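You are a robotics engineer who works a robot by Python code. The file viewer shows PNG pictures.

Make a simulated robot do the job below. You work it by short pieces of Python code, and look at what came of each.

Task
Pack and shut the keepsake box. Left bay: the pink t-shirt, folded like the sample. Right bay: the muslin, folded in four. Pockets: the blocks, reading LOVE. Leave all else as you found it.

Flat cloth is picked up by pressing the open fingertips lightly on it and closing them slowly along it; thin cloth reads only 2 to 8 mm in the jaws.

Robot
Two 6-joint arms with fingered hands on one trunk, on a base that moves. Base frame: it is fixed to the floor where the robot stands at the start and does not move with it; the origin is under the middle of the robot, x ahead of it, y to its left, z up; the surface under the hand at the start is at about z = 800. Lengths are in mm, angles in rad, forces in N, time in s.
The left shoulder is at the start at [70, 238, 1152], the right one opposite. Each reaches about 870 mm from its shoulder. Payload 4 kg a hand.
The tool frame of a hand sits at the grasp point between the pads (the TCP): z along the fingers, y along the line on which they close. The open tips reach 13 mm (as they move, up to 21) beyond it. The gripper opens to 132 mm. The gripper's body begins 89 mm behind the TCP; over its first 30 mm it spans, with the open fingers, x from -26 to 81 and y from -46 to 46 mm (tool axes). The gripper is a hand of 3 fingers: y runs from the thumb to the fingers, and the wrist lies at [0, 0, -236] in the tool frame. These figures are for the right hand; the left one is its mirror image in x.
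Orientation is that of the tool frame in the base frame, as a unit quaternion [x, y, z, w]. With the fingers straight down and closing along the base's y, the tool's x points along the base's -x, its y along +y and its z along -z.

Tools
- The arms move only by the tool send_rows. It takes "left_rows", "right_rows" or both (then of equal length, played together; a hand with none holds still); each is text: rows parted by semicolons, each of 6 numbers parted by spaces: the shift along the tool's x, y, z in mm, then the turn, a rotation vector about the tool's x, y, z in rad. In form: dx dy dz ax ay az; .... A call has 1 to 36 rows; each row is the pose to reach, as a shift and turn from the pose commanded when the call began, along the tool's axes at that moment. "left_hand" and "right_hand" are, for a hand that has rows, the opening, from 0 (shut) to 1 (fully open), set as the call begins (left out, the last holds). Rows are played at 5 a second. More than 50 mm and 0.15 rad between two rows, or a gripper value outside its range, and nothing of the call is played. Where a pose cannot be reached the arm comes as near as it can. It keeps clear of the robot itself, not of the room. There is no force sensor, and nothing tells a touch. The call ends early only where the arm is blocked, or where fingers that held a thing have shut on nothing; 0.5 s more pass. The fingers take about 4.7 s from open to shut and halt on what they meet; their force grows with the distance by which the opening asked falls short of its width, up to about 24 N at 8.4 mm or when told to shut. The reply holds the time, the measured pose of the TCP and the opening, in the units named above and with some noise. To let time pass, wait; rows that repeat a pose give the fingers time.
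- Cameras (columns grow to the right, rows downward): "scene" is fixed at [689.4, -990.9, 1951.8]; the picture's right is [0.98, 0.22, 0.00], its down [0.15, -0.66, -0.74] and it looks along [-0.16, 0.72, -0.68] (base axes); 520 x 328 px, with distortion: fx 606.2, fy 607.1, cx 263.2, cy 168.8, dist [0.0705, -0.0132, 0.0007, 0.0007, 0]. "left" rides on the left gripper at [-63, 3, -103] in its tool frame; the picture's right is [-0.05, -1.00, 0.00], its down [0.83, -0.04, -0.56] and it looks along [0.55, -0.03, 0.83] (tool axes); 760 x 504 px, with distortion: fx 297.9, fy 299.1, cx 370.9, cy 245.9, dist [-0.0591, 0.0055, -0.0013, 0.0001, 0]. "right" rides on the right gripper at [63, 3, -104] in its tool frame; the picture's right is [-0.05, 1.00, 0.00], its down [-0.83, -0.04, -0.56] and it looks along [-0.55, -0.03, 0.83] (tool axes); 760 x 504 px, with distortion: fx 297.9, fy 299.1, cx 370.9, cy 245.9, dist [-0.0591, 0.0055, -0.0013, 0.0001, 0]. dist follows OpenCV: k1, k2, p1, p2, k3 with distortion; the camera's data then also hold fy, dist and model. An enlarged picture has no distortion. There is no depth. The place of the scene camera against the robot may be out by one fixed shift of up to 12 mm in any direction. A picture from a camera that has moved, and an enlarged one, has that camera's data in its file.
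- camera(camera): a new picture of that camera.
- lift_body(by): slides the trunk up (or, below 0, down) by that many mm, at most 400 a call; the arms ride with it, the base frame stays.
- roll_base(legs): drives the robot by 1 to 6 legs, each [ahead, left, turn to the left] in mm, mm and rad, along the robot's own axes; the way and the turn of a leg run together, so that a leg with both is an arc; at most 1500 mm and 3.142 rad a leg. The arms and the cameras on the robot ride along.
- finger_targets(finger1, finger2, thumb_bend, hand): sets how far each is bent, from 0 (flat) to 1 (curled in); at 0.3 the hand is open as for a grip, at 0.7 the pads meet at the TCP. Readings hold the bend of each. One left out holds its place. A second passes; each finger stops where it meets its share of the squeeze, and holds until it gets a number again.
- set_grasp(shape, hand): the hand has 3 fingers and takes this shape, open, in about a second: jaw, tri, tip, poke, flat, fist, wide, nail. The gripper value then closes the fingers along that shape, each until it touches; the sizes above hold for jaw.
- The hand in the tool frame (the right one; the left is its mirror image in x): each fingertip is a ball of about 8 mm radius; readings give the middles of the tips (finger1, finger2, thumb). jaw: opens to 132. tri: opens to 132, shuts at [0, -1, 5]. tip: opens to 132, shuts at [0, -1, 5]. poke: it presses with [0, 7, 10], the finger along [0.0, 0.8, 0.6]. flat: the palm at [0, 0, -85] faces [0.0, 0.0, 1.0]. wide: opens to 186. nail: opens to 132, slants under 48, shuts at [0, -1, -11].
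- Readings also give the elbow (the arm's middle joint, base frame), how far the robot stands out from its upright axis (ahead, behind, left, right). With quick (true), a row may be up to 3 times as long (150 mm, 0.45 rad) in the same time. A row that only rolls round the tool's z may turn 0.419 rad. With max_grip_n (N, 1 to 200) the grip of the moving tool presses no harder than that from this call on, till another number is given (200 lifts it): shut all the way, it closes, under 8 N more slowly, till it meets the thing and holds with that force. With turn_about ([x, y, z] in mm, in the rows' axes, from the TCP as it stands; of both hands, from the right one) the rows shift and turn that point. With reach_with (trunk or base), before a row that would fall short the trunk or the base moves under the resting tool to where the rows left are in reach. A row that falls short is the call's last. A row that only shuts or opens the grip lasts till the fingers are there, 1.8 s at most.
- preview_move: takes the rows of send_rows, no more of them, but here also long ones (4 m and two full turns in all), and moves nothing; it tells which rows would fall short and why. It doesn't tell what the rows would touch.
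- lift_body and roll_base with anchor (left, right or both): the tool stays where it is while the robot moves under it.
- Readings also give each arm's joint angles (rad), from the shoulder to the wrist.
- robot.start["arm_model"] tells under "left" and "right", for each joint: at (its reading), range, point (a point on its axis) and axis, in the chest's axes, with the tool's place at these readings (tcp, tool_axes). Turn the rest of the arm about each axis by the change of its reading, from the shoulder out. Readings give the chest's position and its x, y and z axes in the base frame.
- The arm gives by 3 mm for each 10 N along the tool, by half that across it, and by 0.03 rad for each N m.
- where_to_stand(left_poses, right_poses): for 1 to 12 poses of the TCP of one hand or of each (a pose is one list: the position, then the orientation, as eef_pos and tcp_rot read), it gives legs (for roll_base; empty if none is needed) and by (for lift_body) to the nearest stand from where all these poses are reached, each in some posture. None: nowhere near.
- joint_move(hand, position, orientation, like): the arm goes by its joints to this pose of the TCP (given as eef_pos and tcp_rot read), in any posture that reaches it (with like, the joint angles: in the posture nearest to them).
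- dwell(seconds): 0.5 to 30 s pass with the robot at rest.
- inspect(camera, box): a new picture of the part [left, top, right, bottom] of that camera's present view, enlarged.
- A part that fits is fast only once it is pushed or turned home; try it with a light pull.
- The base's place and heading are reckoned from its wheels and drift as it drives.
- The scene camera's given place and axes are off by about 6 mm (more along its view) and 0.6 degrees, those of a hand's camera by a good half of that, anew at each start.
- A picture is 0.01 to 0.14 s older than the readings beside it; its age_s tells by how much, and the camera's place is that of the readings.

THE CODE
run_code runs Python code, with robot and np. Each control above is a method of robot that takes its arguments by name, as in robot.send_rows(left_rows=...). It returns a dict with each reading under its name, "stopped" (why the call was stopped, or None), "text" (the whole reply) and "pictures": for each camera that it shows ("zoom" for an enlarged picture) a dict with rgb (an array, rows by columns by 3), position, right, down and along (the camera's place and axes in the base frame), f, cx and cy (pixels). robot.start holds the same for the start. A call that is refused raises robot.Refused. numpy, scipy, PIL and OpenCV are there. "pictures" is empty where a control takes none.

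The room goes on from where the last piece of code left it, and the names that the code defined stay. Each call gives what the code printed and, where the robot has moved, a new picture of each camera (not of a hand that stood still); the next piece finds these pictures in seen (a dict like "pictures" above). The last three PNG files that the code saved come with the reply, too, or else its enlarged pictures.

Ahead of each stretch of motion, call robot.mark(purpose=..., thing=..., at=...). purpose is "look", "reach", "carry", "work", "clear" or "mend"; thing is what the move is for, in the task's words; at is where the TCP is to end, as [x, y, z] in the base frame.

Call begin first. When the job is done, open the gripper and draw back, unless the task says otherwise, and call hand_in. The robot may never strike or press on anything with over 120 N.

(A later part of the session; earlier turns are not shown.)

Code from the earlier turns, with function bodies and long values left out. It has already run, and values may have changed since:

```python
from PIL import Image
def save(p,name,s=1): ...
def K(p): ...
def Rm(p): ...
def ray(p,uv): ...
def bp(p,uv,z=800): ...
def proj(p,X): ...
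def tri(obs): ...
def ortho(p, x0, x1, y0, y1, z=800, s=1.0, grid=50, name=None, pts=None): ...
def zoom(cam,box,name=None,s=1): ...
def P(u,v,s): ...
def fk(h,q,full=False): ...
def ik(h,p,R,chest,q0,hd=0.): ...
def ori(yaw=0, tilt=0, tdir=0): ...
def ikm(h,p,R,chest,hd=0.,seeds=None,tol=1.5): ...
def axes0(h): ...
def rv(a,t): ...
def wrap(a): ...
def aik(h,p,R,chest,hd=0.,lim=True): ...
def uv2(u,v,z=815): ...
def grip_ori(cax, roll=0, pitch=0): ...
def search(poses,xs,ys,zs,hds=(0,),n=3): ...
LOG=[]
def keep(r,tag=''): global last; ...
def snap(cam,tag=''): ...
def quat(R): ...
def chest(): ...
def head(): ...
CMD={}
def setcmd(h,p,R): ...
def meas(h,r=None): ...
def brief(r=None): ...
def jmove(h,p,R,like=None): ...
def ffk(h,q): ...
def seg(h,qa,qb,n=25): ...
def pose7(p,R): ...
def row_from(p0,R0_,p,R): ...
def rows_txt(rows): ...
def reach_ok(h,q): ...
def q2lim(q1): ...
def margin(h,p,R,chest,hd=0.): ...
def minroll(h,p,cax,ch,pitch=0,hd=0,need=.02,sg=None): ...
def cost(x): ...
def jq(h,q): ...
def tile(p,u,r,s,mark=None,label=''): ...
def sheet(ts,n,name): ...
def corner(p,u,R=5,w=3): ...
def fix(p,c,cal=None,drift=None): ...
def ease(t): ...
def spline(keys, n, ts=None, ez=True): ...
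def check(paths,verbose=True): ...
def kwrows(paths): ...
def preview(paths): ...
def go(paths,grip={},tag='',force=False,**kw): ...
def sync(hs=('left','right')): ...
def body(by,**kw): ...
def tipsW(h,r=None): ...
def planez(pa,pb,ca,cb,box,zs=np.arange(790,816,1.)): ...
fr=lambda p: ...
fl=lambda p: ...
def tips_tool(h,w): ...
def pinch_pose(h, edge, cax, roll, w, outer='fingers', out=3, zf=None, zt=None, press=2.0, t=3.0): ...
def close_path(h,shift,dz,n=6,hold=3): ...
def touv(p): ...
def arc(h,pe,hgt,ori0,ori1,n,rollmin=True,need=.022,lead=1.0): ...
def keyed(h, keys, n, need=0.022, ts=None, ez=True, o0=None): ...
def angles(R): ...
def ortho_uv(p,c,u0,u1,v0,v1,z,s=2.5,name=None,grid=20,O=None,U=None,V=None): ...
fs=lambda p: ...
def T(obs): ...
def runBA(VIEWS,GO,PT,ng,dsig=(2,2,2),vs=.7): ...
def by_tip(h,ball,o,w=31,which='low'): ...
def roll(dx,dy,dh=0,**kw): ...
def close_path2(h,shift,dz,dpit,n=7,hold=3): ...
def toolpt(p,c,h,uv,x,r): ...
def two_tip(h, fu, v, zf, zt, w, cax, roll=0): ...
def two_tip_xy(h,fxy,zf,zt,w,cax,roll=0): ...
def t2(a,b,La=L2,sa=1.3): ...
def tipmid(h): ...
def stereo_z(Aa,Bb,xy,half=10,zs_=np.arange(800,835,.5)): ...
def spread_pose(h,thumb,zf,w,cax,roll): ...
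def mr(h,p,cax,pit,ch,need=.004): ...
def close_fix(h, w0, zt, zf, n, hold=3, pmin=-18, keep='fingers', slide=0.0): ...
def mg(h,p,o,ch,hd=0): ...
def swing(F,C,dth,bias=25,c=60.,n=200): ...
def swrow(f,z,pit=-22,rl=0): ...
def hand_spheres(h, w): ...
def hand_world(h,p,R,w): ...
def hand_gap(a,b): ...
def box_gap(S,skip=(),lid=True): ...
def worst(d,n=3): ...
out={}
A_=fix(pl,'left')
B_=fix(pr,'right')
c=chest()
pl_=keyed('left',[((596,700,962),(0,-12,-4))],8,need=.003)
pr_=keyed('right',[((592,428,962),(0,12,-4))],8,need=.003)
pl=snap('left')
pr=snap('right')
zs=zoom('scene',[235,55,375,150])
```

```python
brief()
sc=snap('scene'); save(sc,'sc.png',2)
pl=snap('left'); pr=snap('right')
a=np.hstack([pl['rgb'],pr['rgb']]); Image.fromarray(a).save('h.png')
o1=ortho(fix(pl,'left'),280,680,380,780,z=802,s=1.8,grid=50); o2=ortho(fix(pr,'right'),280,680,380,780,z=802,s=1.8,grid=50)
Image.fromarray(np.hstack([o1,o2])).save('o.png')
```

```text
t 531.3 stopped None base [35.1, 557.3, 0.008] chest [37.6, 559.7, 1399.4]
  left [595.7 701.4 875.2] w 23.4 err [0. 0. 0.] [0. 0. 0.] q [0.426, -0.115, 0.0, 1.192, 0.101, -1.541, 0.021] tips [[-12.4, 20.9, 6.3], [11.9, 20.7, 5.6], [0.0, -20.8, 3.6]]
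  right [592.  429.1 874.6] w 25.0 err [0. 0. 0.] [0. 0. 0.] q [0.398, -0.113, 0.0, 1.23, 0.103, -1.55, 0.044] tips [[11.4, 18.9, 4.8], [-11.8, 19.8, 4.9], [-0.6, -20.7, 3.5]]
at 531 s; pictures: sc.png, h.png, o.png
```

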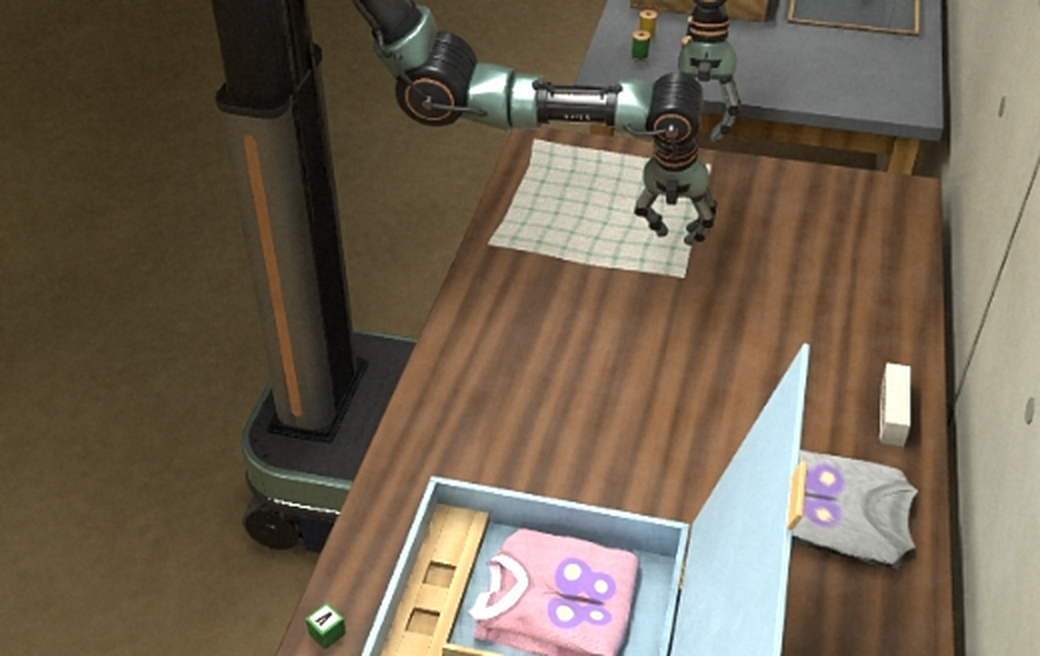

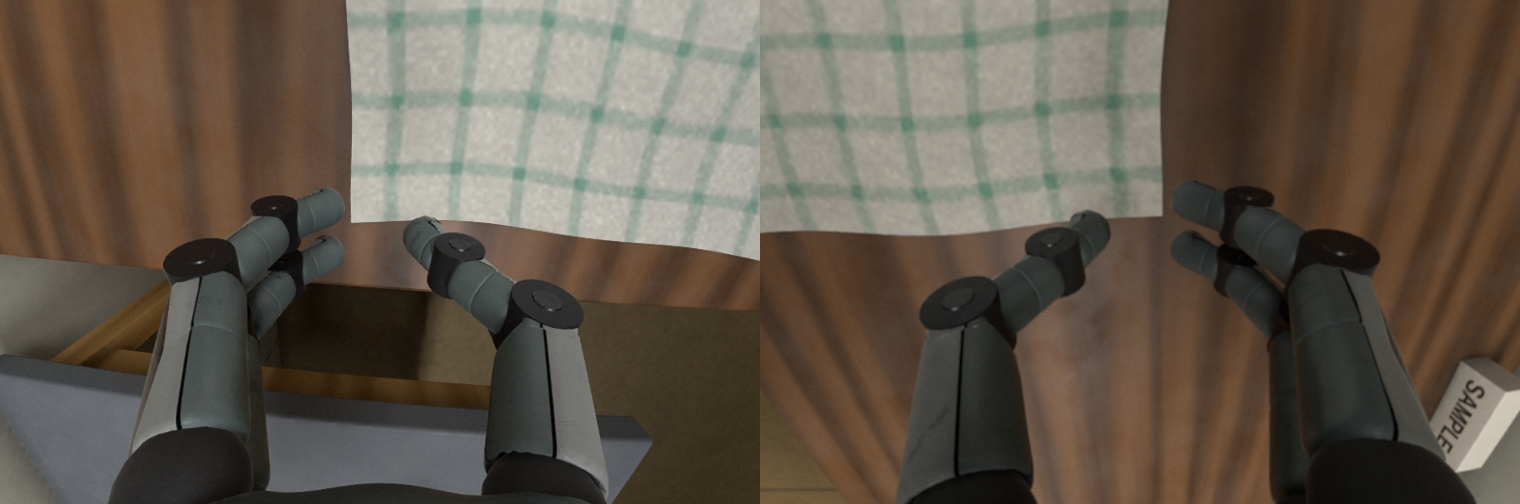

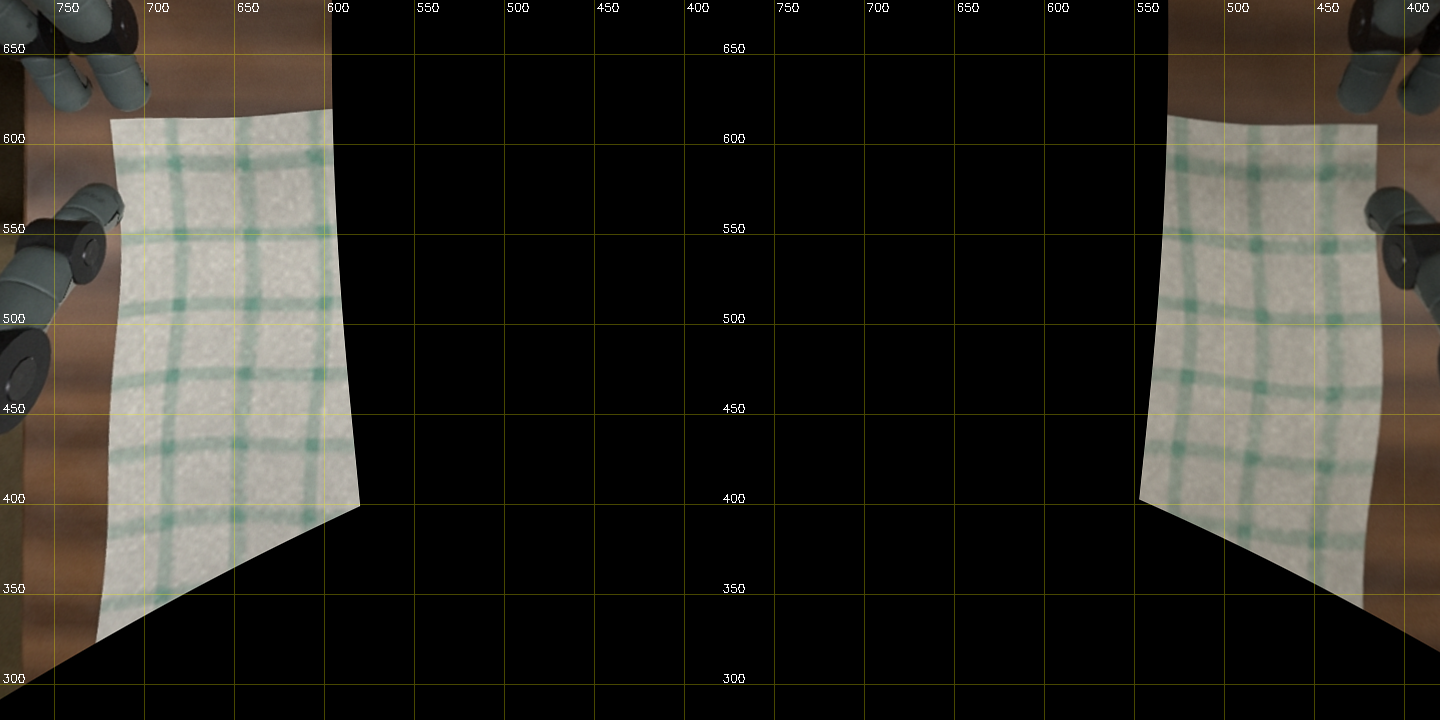

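```python
ch=np.array(chest()); print(ch,head())
for h,y in (('left',701),('right',430)):
    print(h,'min roll at pinch',mr(h,(592,y,812),0,0,ch),mr(h,(582,y,812),0,0,ch))
    for x,z,pit in ((560,860,-8),(510,895,-15),(460,905,-20),(400,890,-28),(350,850,-35),(318,820,-38)):
        print('   ',x,z,pit,[mr(h,(x,y+3,z),0,pit,ch+[dx,0,0]) for dx in (0,-100,-150,-200)])
print([ (i,t) for i,(t,_) in enumerate(LOG)][-60:])
```

```text
[  37.6  559.7 1399.4] 0.008
left min roll at pinch 0 0
    560 860 -8 [8, 0, None, None]
    510 895 -15 [12, 6, 0, 0]
    460 905 -20 [15, 11, 9, 1]
    400 890 -28 [17, 14, 12, 10]
    350 850 -35 [16, 14, 13, 11]
    318 820 -38 [15, 13, 12, 11]
right min roll at pinch 0 0
    560 860 -8 [12, 0, None, None]
    510 895 -15 [17, 10, 1, 0]
    460 905 -20 [19, 15, 13, 6]
    400 890 -28 [21, 18, 16, 14]
    350 850 -35 [20, 18, 17, 15]
    318 820 -38 [19, 18, 16, 15]
[(85, 'roll'), (86, 'on sleeve'), (87, 'spread 1'), (88, 'unwrinkle'), (89, 'on sleeve'), (90, 'pinch sleeve'), (91, 'lift sleeve'), (92, 'reopen'), (93, 'on sleeve'), (94, 'pinch sleeve'), (95, 'lift sleeve'), (96, 'sleeve out'), (97, 'far fold'), (98, 'far fold end'), (99, 'far fold release'), (100, 'brush far cuff'), (101, 'lift'), (102, 'roll'), (103, 'over near side'), (104, 'on near side'), (105, 'pinch near side'), (106, 'near fold 1'), (107, 'near fold 2'), (108, 'lift'), (109, 'near fold 3'), (110, 'lift'), (111, 'near fold 4'), (112, 'near fold 5'), (113, 'near fold release'), (114, 'roll'), (115, 'over collar'), (116, 'on collar'), (117, 'pinch collar'), (118, 'half fold 1'), (119, 'roll'), (120, 'half fold 2'), (121, 'half fold 3'), (122, 'half fold release'), (123, 'brush far shoulder'), (124, 'over near edge'), (125, 'roll'), (126, 'over F'), (127, 'on F'), (128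, 'pinch F'), (129, 'swing 1'), (130, 'swing 2'), (131, 'lift'), (132, 'roll'), (133, 'over N'), (134, 'on N'), (135, 'pinch N'), (136, 'lift packet 1'), (137, 'lift packet 2'), (138, 'roll'), (139, 'lay in bay 1'), (140, 'lay in bay 2'), (141, 'release packet'), (142, 'roll'), (143, 'over muslin far corners'), (144, 'lift')]
at 531 s; pictures: none, as the robot has not moved
```

```python
W0={'left':24.,'right':24.}
pl_,Rl_,pit=pinch_pose('left',(614,701),0,-3,24,out=0,zf=802.5,zt=802.8,press=2.8)
pr_,Rr_,pit2=pinch_pose('right',(611,431),0,3,24,out=0,zf=802.5,zt=802.8,press=2.8)
print(pl_,pit,pr_,pit2)
paths={'left':keyed('left',[(pl_+[0,0,14],(0,-4,pit)),(pl_,(0,-3,pit))],8,need=None,ts=[0,.6,1]),
       'right':keyed('right',[(pr_+[0,0,14],(0,4,pit2)),(pr_,(0,3,pit2))],8,need=None,ts=[0,.6,1])}
print(preview(paths))
robot.mark(purpose='reach',thing='muslin',at=pl_.tolist())
go(paths,tag='on muslin far corners')
for h in paths: print(h,tipsW(h))
```

```text
[593.68 701.26 812.69] -1.499999999999595 [590.68 430.74 812.69] -1.499999999999595
True
left n 8 min margin 0.06 at 4 step 12.7 0.04
right n 8 min margin 0.045 at 4 step 12.5 0.041
t 533.3 stopped None base [35.1, 557.3, 0.008] chest [35.8, 559.8, 1399.6]
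  left [594.2 701.  815.1] w 24.2 err [ 0.52 -0.26  2.41] [-0.  2.  6.] q [0.518, -0.166, 0.0, 0.857, -0.096, -1.353, 0.094] tips [[-12.4, 20.9, 6.3], [11.9, 20.7, 5.6], [0.0, -20.8, 3.6]]
  right [591.  431.3 815. ] w 25.4 err [0.32 0.56 2.31] [ 0. -1. -5.] q [0.485, -0.169, 0.0, 0.909, -0.101, -1.367, 0.112] tips [[11.4, 18.9, 4.8], [-11.8, 19.8, 4.9], [-0.6, -20.7, 3.5]]
left [[615.31 688.42 809.96]
 [614.97 712.72 809.38]
 [573.49 700.68 811.01]]
right [[610.06 442.84 811.31]
 [610.88 419.67 810.02]
 [570.4  430.99 810.92]]
at 533 s; pictures: scene, right, left
```

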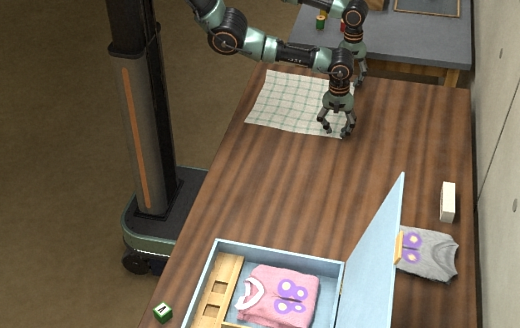

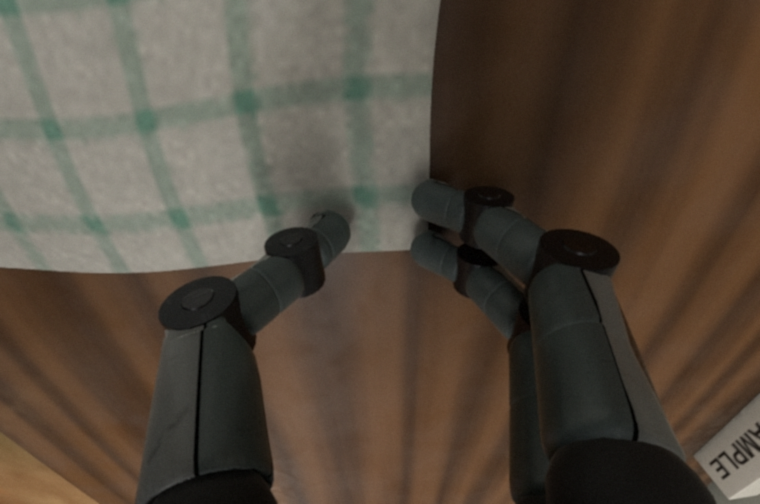

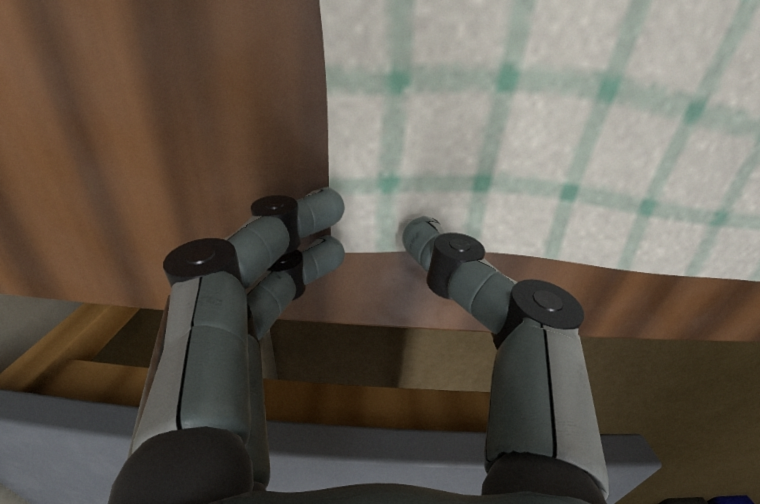

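```python
robot.mark(purpose='work',thing='muslin',at=[583,701,813])
paths={h:close_fix(h,24,807.6,807.1,6,hold=3,keep='thumb') for h in ('left','right')}
print([p[0].round(1) for p in paths['left']])
go(paths,{'left':0,'right':0},tag='pinch muslin far')
for h in paths:
    T_=np.array(last[h+'_fingertips']); print(h,tipsW(h),'gap',T_[:2,1].mean()-T_[2,1])
```

```text
[array([591.9, 701.3, 812.2]), array([590. , 701.3, 812.2]), array([588.2, 701.3, 812.2]), array([586.3, 701.3, 812.2]), array([584.5, 701.3, 812.2]), array([582.6, 701.3, 812.2]), array([582.6, 701.3, 812.2]), array([582.6, 701.3, 812.2]), array([582.6, 701.3, 812.2])]
left n 9 min margin 0.04 at 5 step 1.9 0.007
right n 9 min margin 0.026 at 5 step 1.9 0.007
t 535.6 stopped None base [35.1, 557.3, 0.008] chest [36.3, 559.8, 1399.4]
  left [583.8 699.9 814.5] w 0.0 err [ 1.21 -1.36  2.32] [-3. -5.  6.] q [0.44, -0.175, 0.0, 0.976, -0.106, -1.365, 0.082] tips [[-12.9, 4.5, 5.5], [11.7, 2.3, 4.6], [-0.5, -6.2, 2.7]]
  right [581.1 431.8 814.9] w 0.0 err [1.51 1.06 2.72] [-1. -7. -6.] q [0.414, -0.18, 0.0, 1.018, -0.12, -1.377, 0.103] tips [[11.7, 2.5, 7.0], [-11.7, -2.9, 1.7], [0.2, -2.9, 2.7]]
left [[588.62 686.74 809.96]
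 [586.31 711.34 809.39]
 [577.75 699.22 811.51]] gap 9.6
right [[584.01 443.83 808.65]
 [578.26 420.22 812.45]
 [578.35 432.15 812.06]] gap 2.7
at 536 s; pictures: scene, right, left
```

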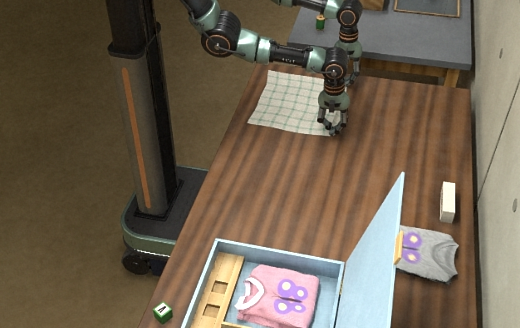

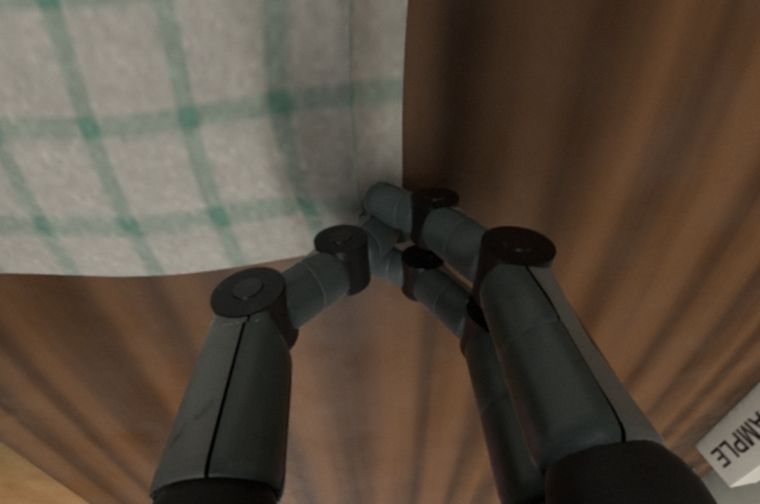

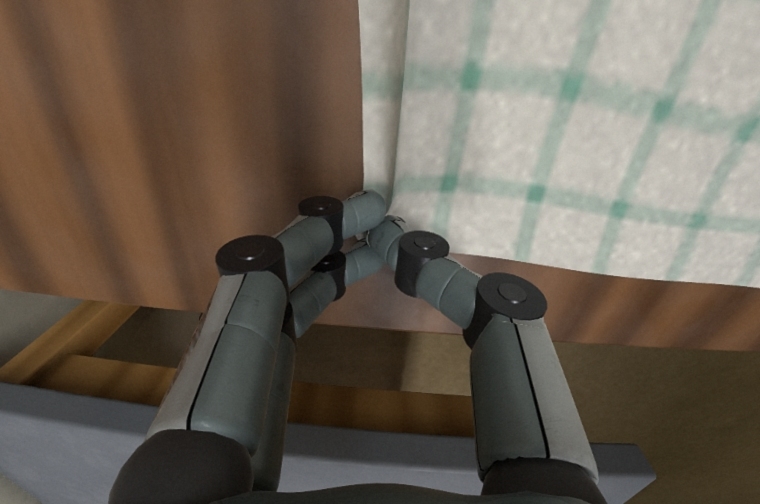

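```python
a=zoom('left',(300,140,480,300)); b=zoom('right',(280,140,460,300))
Image.fromarray(np.hstack([a['rgb'],b['rgb']])).save('z.png'); print(a['rgb'].shape)
c=zoom('scene',(240,60,380,150),'c.png')
```

```text
(505, 760, 3)
at 536 s; pictures: z.png, c.png
```

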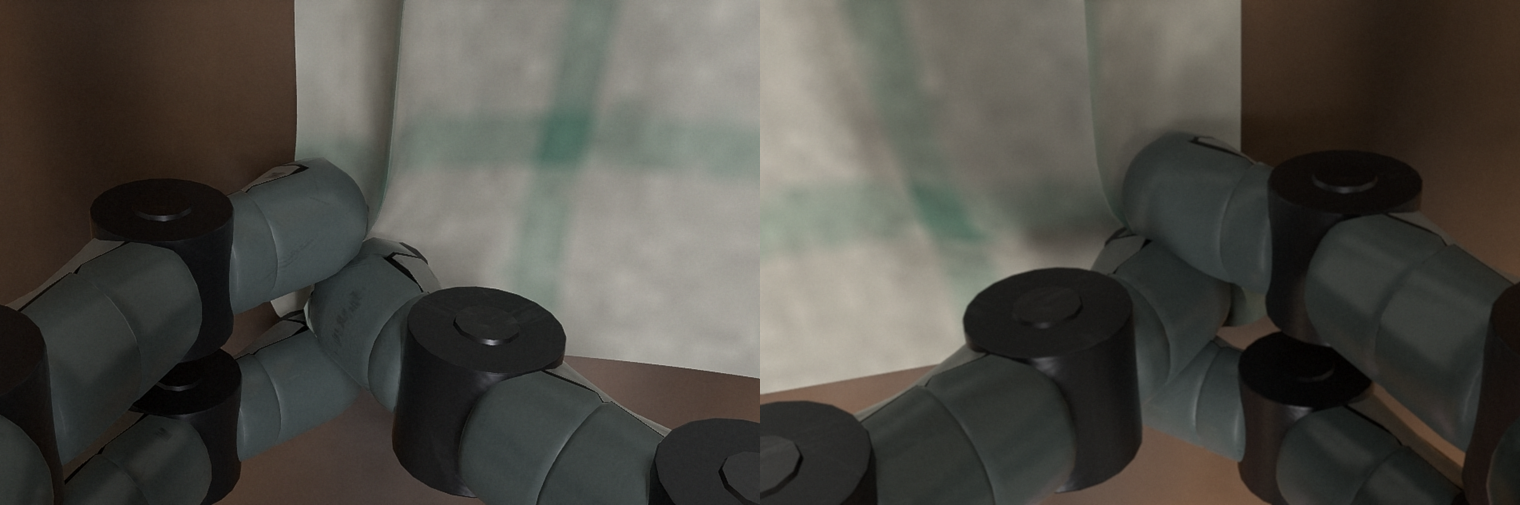

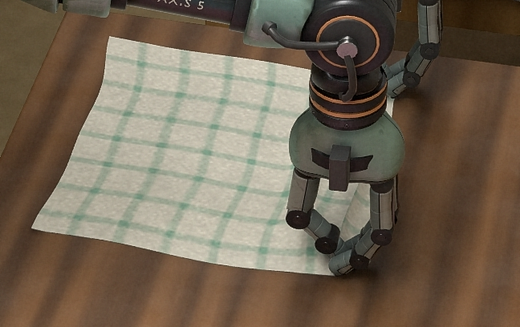

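```python
robot.mark(purpose='work',thing='muslin',at=[570,701,850])
paths={'left':keyed('left',[((581,701,825),(0,-4,-2)),((570,701,850),(0,-8,-5))],6,need=.01),
       'right':keyed('right',[((578,431,825),(0,5,-2)),((567,431,850),(0,11,-5))],6,need=.01)}
go(paths,tag='muslin fold 1a')
for h in paths:
    T_=np.array(last[h+'_fingertips']); print(h,tipsW(h),'gap',T_[:2,1].mean()-T_[2,1])
```

```text
left n 6 min margin 0.03 at 5 step 8.7 0.027
right n 6 min margin 0.028 at 0 step 8.7 0.035
t 537.3 stopped None base [35.1, 557.3, 0.008] chest [37.1, 559.6, 1399.4]
  left [569.8 700.8 849.3] w 0.0 err [-0.2 -0.2 -0.7] [ 3. -0.  5.] q [0.325, -0.157, 0.0, 1.255, -0.016, -1.491, 0.031] tips [[-12.3, 3.2, 5.5], [11.7, 2.3, 4.6], [-0.5, -6.2, 2.7]]
  right [566.2 431.5 850. ] w 0.0 err [-0.8  0.5  0. ] [-3. -5. -6.] q [0.293, -0.138, 0.0, 1.3, 0.052, -1.492, 0.04] tips [[11.7, 1.3, 6.3], [-11.7, -2.9, 1.7], [0.2, -2.9, 2.7]]
left [[573.38 687.88 845.82]
 [572.58 711.78 843.38]
 [563.86 699.91 846.16]] gap 8.95
right [[567.93 444.16 846.15]
 [563.6  420.34 845.88]
 [563.56 432.22 847.13]] gap 2.1
at 537 s; pictures: scene, right, left
```

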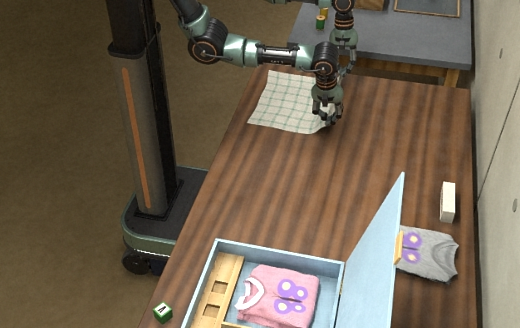

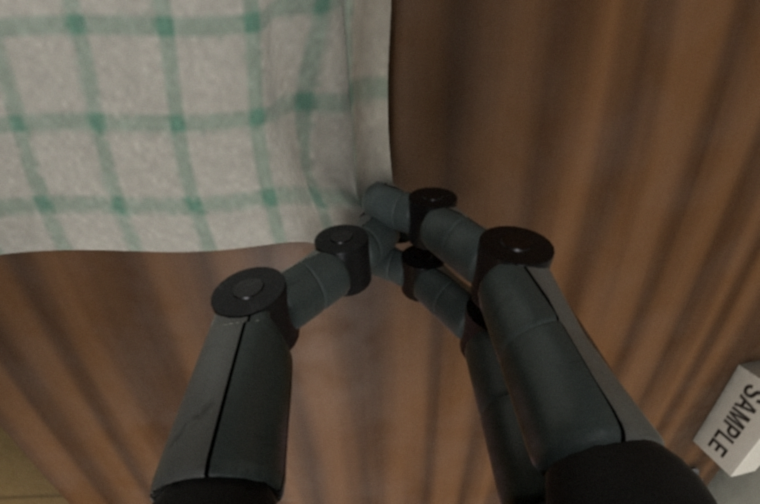

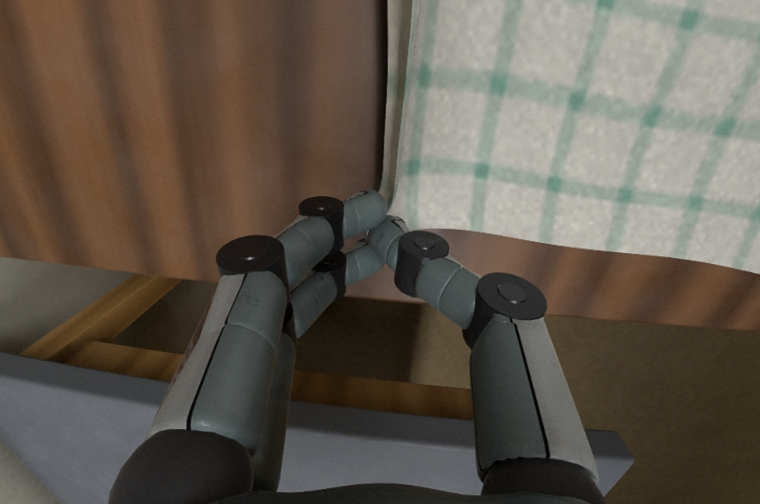

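```python
a=zoom('left',(280,100,500,300)); b=zoom('right',(260,100,480,300))
Image.fromarray(np.hstack([a['rgb'],b['rgb']])).save('z.png'); print(a['rgb'].shape)
c=zoom('scene',(240,50,380,140),'c.png',2)
```

```text
(505, 760, 3)
at 537 s; pictures: z.png, c.png
```

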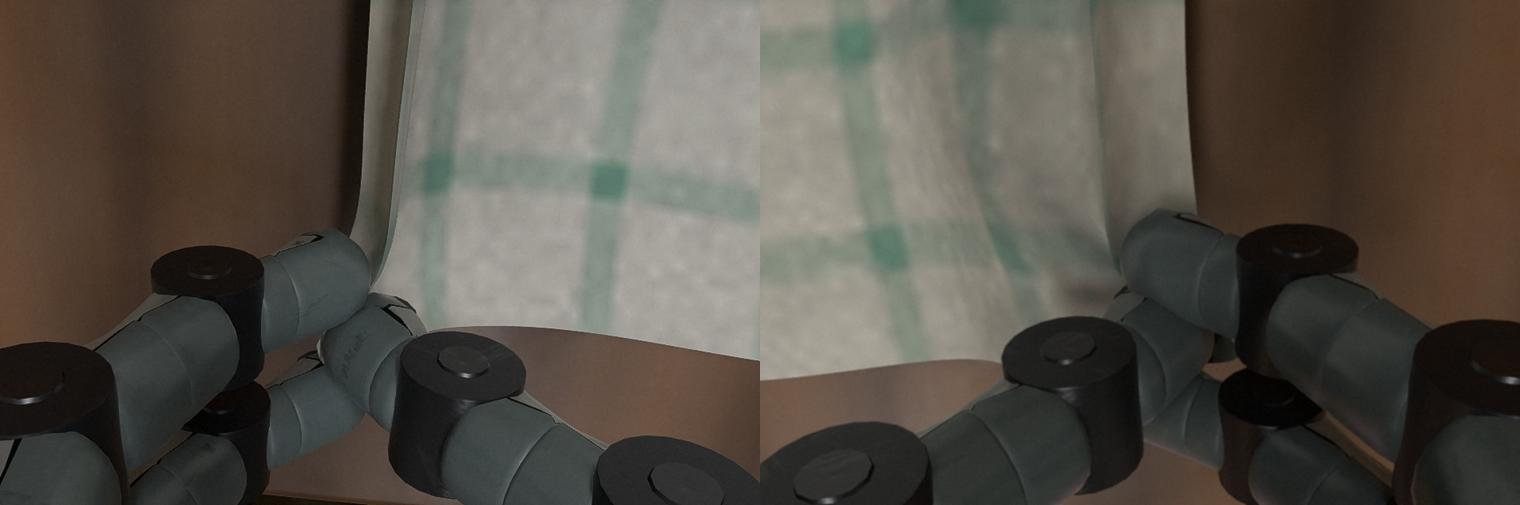

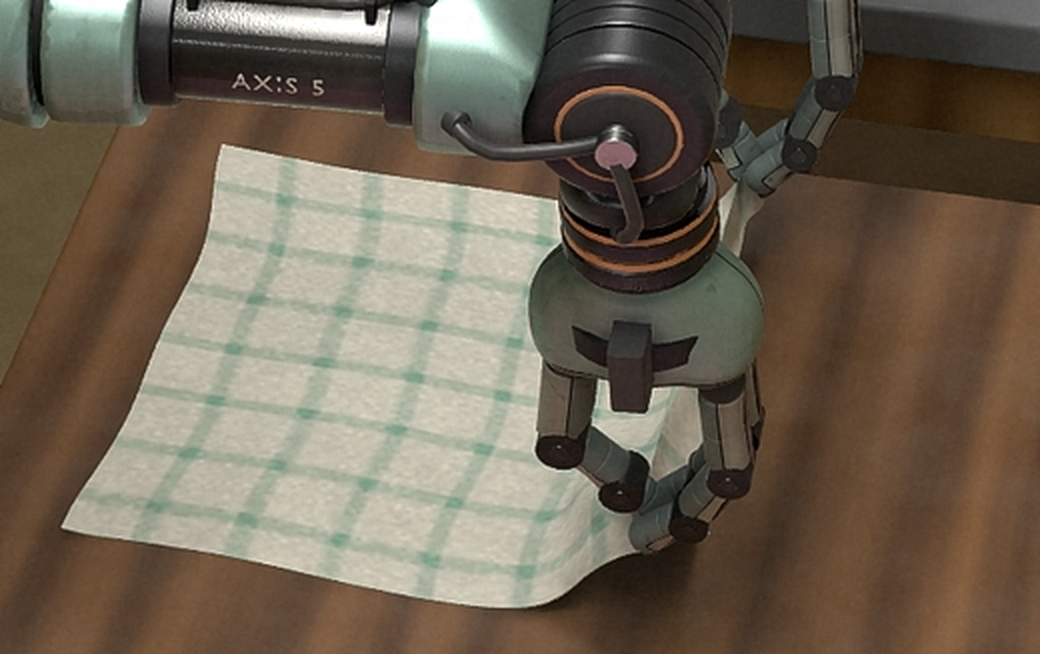

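```python
robot.mark(purpose='work',thing='muslin',at=[385,704,872])
paths={'left':keyed('left',[((520,702,882),(0,-11,-12)),((460,703,896),(0,-15,-20)),((385,705,872),(0,-17,-29))],13,need=.012),
       'right':keyed('right',[((517,432,882),(0,16,-12)),((457,434,896),(0,20,-20)),((382,436,872),(0,22,-29))],13,need=.012)}
go(paths,tag='muslin fold 1b')
for h in paths:
    T_=np.array(last[h+'_fingertips']); print(h,tipsW(h),'gap',T_[:2,1].mean()-T_[2,1])
pl=snap('left'); pr=snap('right')
o1=ortho(fix(pl,'left'),250,550,380,780,z=802,s=1.8,grid=50); o2=ortho(fix(pr,'right'),250,550,380,780,z=802,s=1.8,grid=50)
Image.fromarray(np.hstack([o1,o2])).save('o.png')
c=zoom('scene',(220,40,380,150),'c.png',2)
```

```text
left extra roll [1. 1. 2. 2. 2. 2. 2. 1. 1. 1. 1. 0. 0.]
left n 13 min margin 0.018 at 1 step 20.3 0.051
right n 13 min margin 0.028 at 1 step 20.6 0.052
t 540.5 stopped None base [35.1, 557.3, 0.008] chest [34.6, 559.6, 1399.4]
  left [384.6 704.1 871.5] w 0.0 err [-0.4 -0.9 -0.5] [-0. -5.  3.] q [-0.553, -0.141, 0.0, 2.08, 0.264, -1.066, -0.265] tips [[-11.8, 3.0, 5.2], [11.7, 2.3, 4.6], [-0.5, -6.2, 2.7]]
  right [381.2 437.1 871.6] w 0.0 err [-0.8  1.1 -0.4] [ 2.  0. -5.] q [-0.564, -0.122, 0.0, 2.068, 0.367, -1.061, -0.281] tips [[11.7, 1.3, 6.3], [-11.7, -2.9, 1.7], [0.5, -0.8, 1.9]]
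left [[388.   691.3  871.65]
 [390.41 713.96 865.8 ]
 [380.39 702.82 866.34]] gap 8.85
right [[383.1  450.3  870.98]
 [381.5  426.9  864.96]
 [381.27 438.28 869.84]] gap 1.1102230246251565e-16
at 541 s; pictures: scene, right, left, o.png, c.png
```

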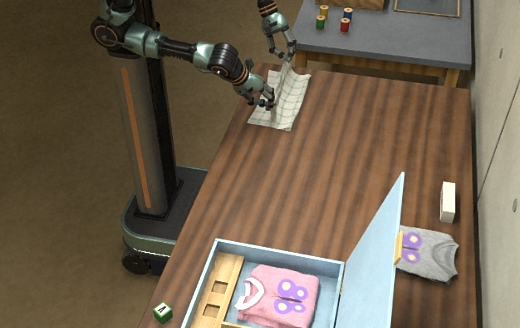

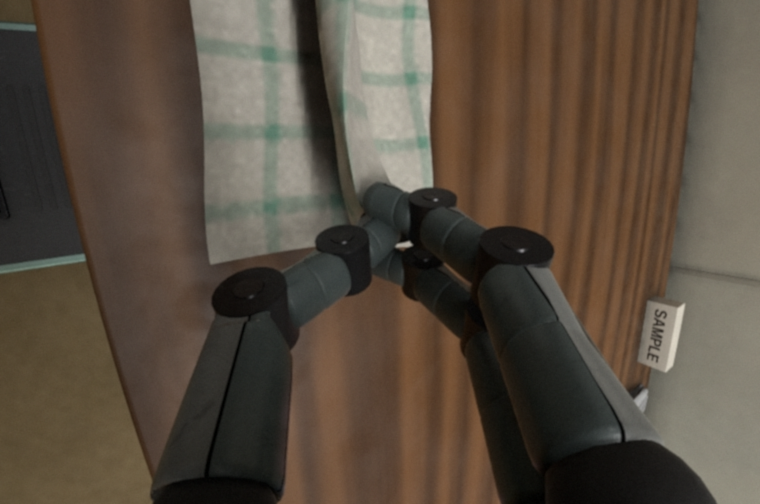

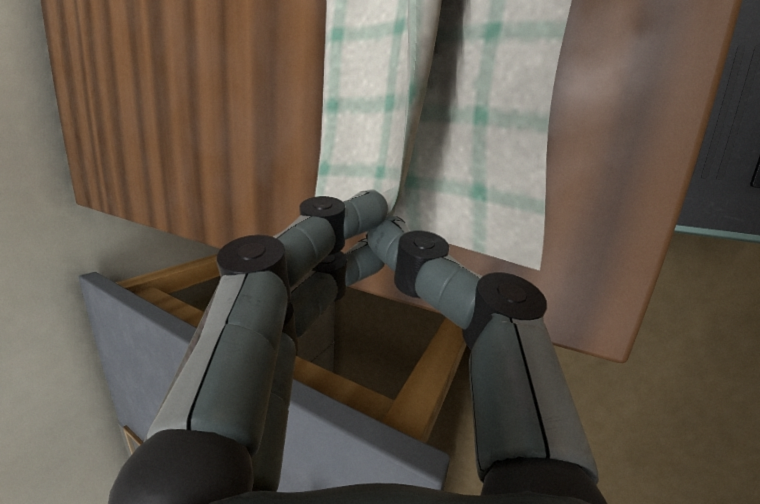

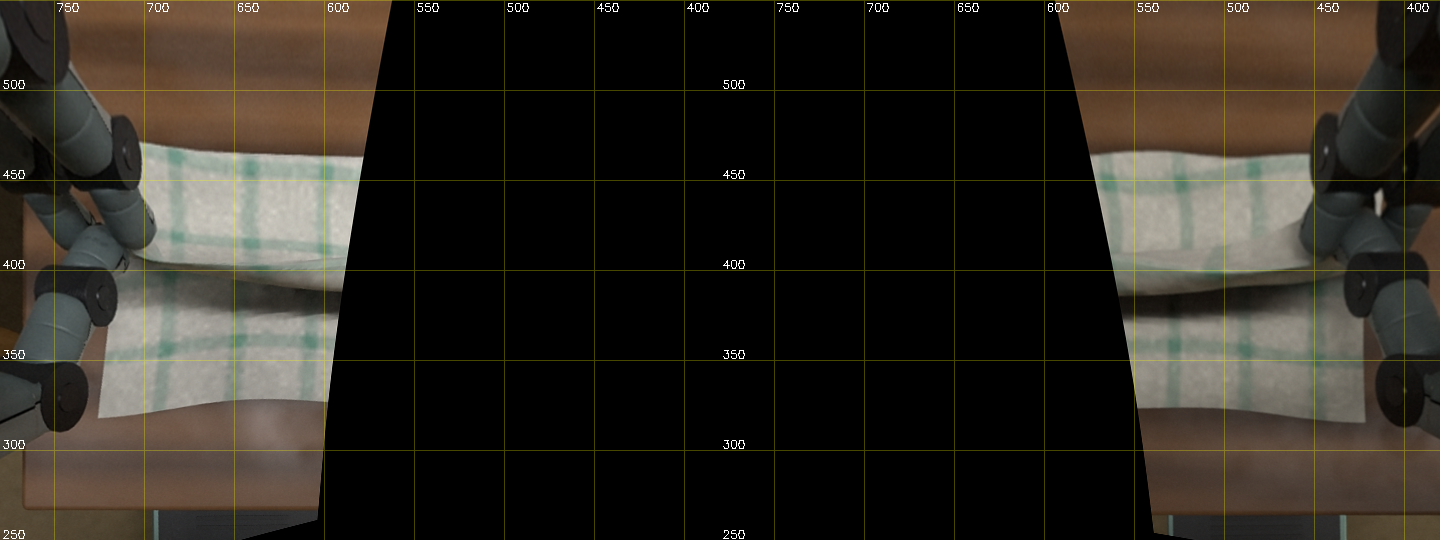

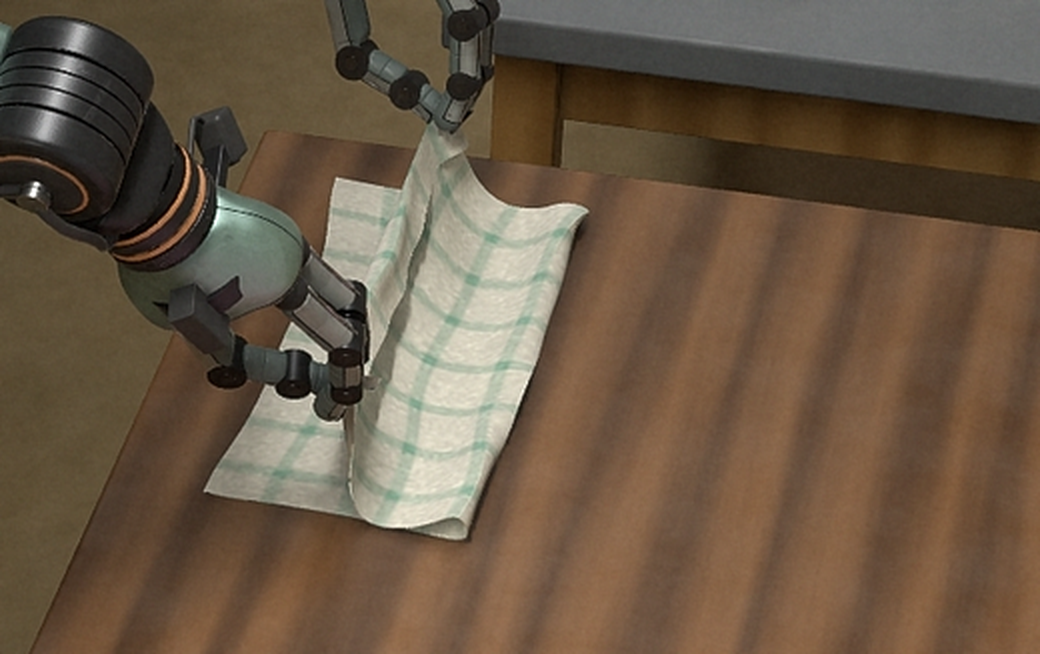

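```python
robot.mark(purpose='work',thing='muslin',at=[338,707,826])
paths={'left':keyed('left',[((355,706.5,848),(0,-17,-33)),((338,707,826),(0,-16,-36))],6,need=.012),
       'right':keyed('right',[((352,437.5,848),(0,21,-33)),((335,438,826),(0,20,-36))],6,need=.012)}
go(paths,tag='muslin fold 1c')
for h in paths:
    T_=np.array(last[h+'_fingertips']); print(h,tipsW(h),'gap',T_[:2,1].mean()-T_[2,1])
pl=snap('left'); pr=snap('right')
o1=ortho(fix(pl,'left'),250,550,380,780,z=802,s=1.8,grid=50); o2=ortho(fix(pr,'right'),250,550,380,780,z=802,s=1.8,grid=50)
Image.fromarray(np.hstack([o1,o2])).save('o.png')
c=zoom('scene',(220,50,350,140),'c.png',2)
```

```text
right extra roll [0. 0. 1. 1. 1. 1.]
left n 6 min margin 0.028 at 0 step 14.3 0.027
right n 6 min margin 0.026 at 3 step 14.3 0.027
t 543.0 stopped None base [35.1, 557.3, 0.008] chest [33.7, 559.7, 1399.4]
  left [337.9 705.9 824.6] w 0.0 err [-0.1 -1.1 -1.4] [ 1. -2.  8.] q [-0.716, -0.127, 0.0, 1.955, 0.403, -0.686, -0.452] tips [[-11.8, 3.0, 5.2], [11.7, 2.3, 4.6], [-0.5, -6.2, 2.7]]
  right [333.6 438.8 825.8] w 0.0 err [-1.4  0.8 -0.2] [-4. -3. -3.] q [-0.724, -0.134, 0.0, 1.943, 0.517, -0.698, -0.539] tips [[11.7, 1.3, 6.3], [-11.7, -2.9, 3.8], [0.5, -0.8, 1.9]]
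left [[341.45 693.15 824.95]
 [344.19 715.93 819.79]
 [334.35 704.65 818.96]] gap 8.85
right [[335.68 451.97 825.15]
 [335.8  429.2  817.88]
 [333.9  439.94 824.04]] gap 1.1102230246251565e-16
at 543 s; pictures: scene, right, left, o.png, c.png
```

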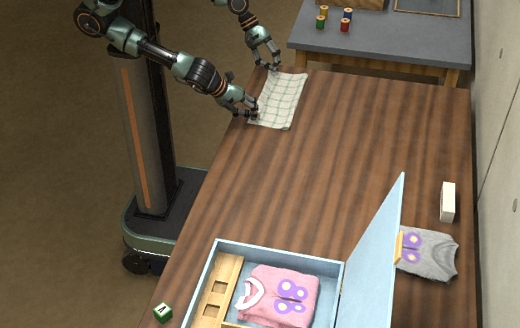

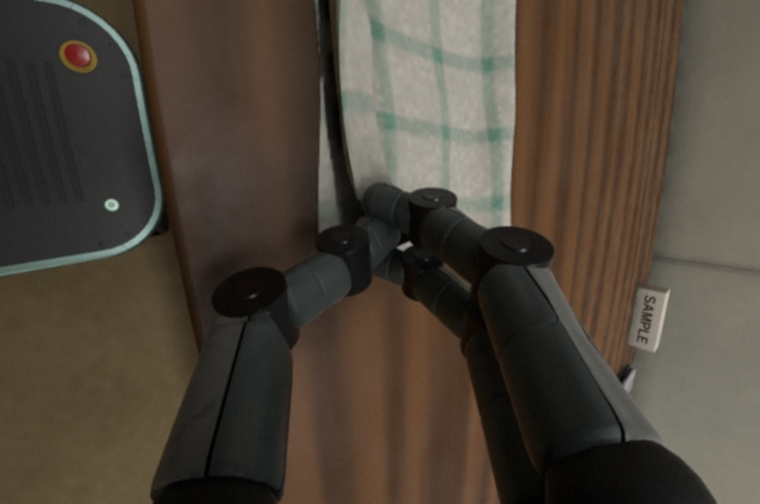

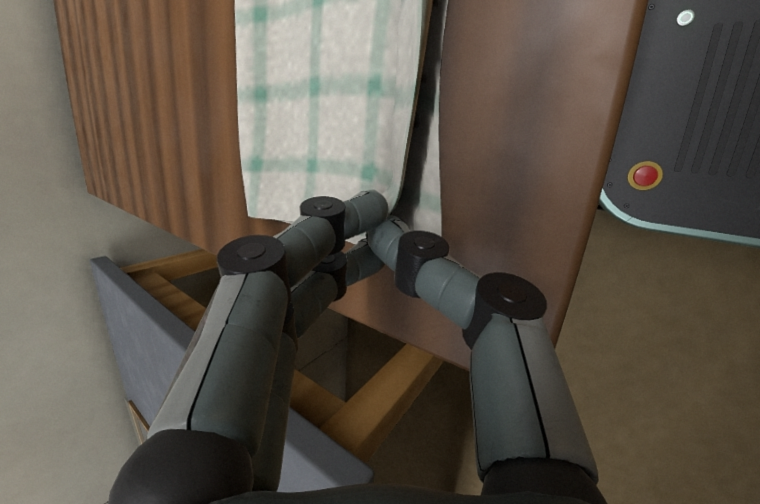

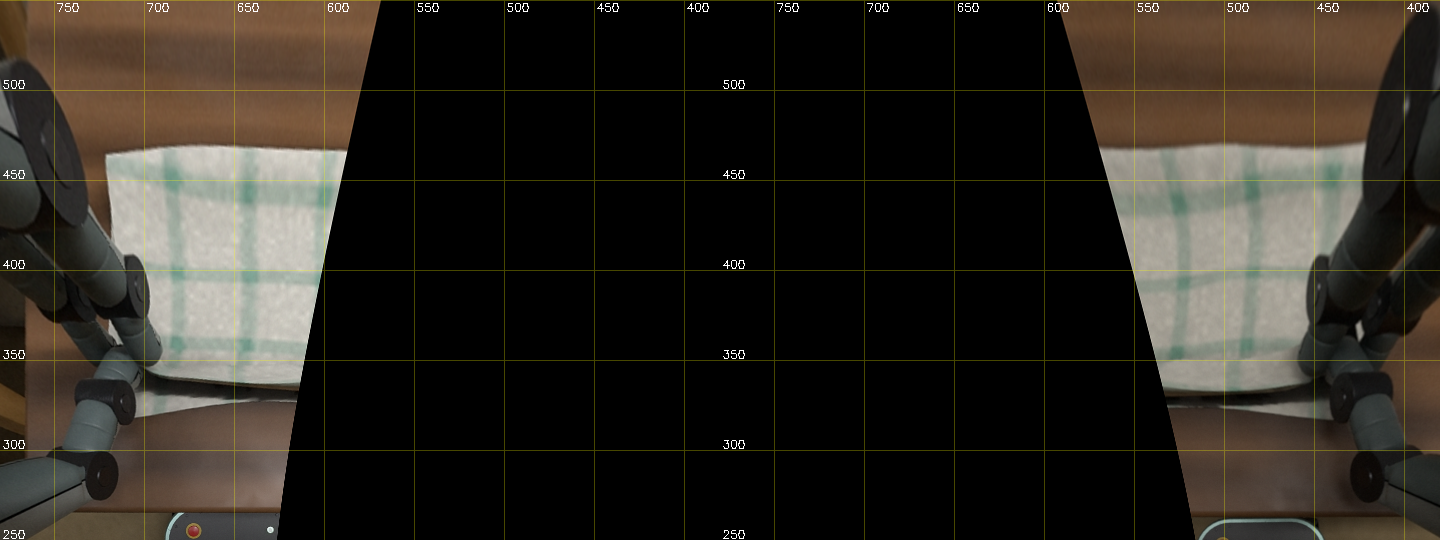

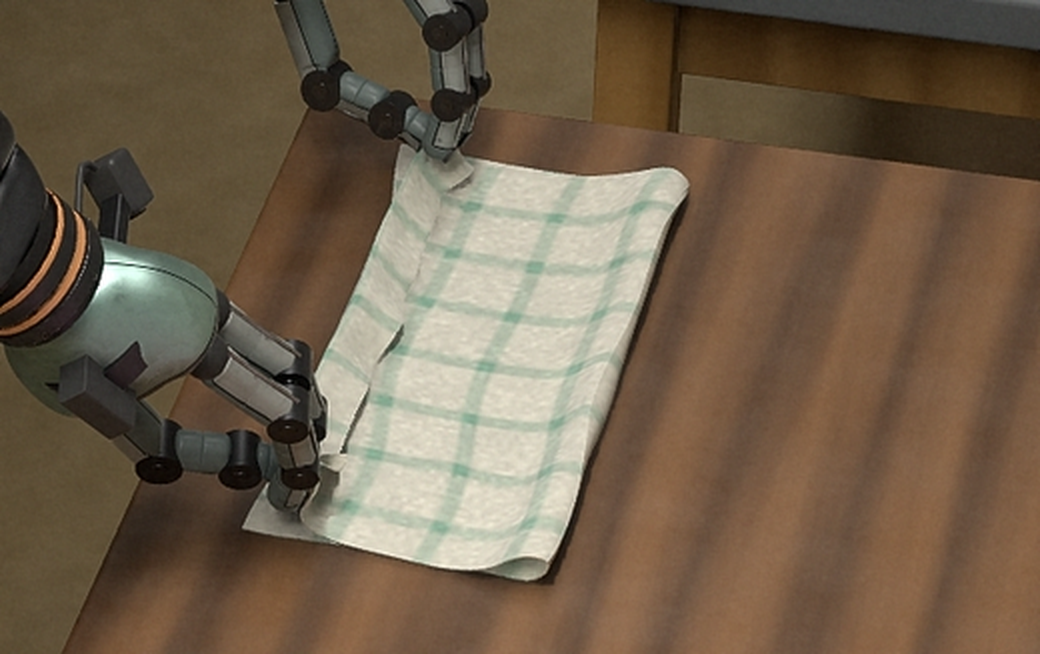

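```python
robot.mark(purpose='clear',thing='muslin',at=[322,707,875])
paths={'left':keyed('left',[((336,707,828),(0,-16,-36)),((333,707,833),(0,-16,-36)),((326,708,845),(0,-17,-34)),((322,709,875),(0,-18,-28))],12,need=.012,ts=[0,.25,.5,.72,1],ez=False),
       'right':keyed('right',[((333,438,828),(0,21,-36)),((330,438,833),(0,21,-36)),((323,437,845),(0,21,-34)),((320,436,875),(0,22,-28))],12,need=.012,ts=[0,.25,.5,.72,1],ez=False)}
go(paths,{'left':26,'right':26},tag='muslin fold 1 release')
pl=snap('left'); pr=snap('right')
o1=ortho(fix(pl,'left'),250,550,380,780,z=803,s=1.8,grid=50); o2=ortho(fix(pr,'right'),250,550,380,780,z=803,s=1.8,grid=50)
Image.fromarray(np.hstack([o1,o2])).save('o.png')
c=zoom('scene',(220,50,350,140),'c.png',2)
```

```text
right extra roll [0. 0. 0. 0. 0. 0. 0. 1. 1. 1. 1. 1.]
left n 12 min margin 0.033 at 5 step 10.8 0.039
right n 12 min margin 0.024 at 4 step 10.8 0.04
t 547.3 stopped None base [35.1, 557.3, 0.008] chest [33.7, 559.6, 1399.4]
  left [321.9 707.5 874.3] w 25.7 err [-0.1 -1.5 -0.7] [ 2. -5.  5.] q [-0.747, -0.12, 0.0, 2.182, 0.328, -1.002, -0.305] tips [[-12.4, 21.6, 5.3], [12.1, 20.4, 5.4], [-0.1, -21.9, 4.0]]
  right [319.4 436.6 874.5] w 26.5 err [-0.6  0.6 -0.5] [ 0. -5. -4.] q [-0.754, -0.122, 0.0, 2.164, 0.424, -0.998, -0.349] tips [[12.5, 21.6, 5.4], [-12.5, 21.1, 5.4], [-0.5, -21.8, 3.6]]
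at 547 s; pictures: scene, right, left, o.png, c.png
```

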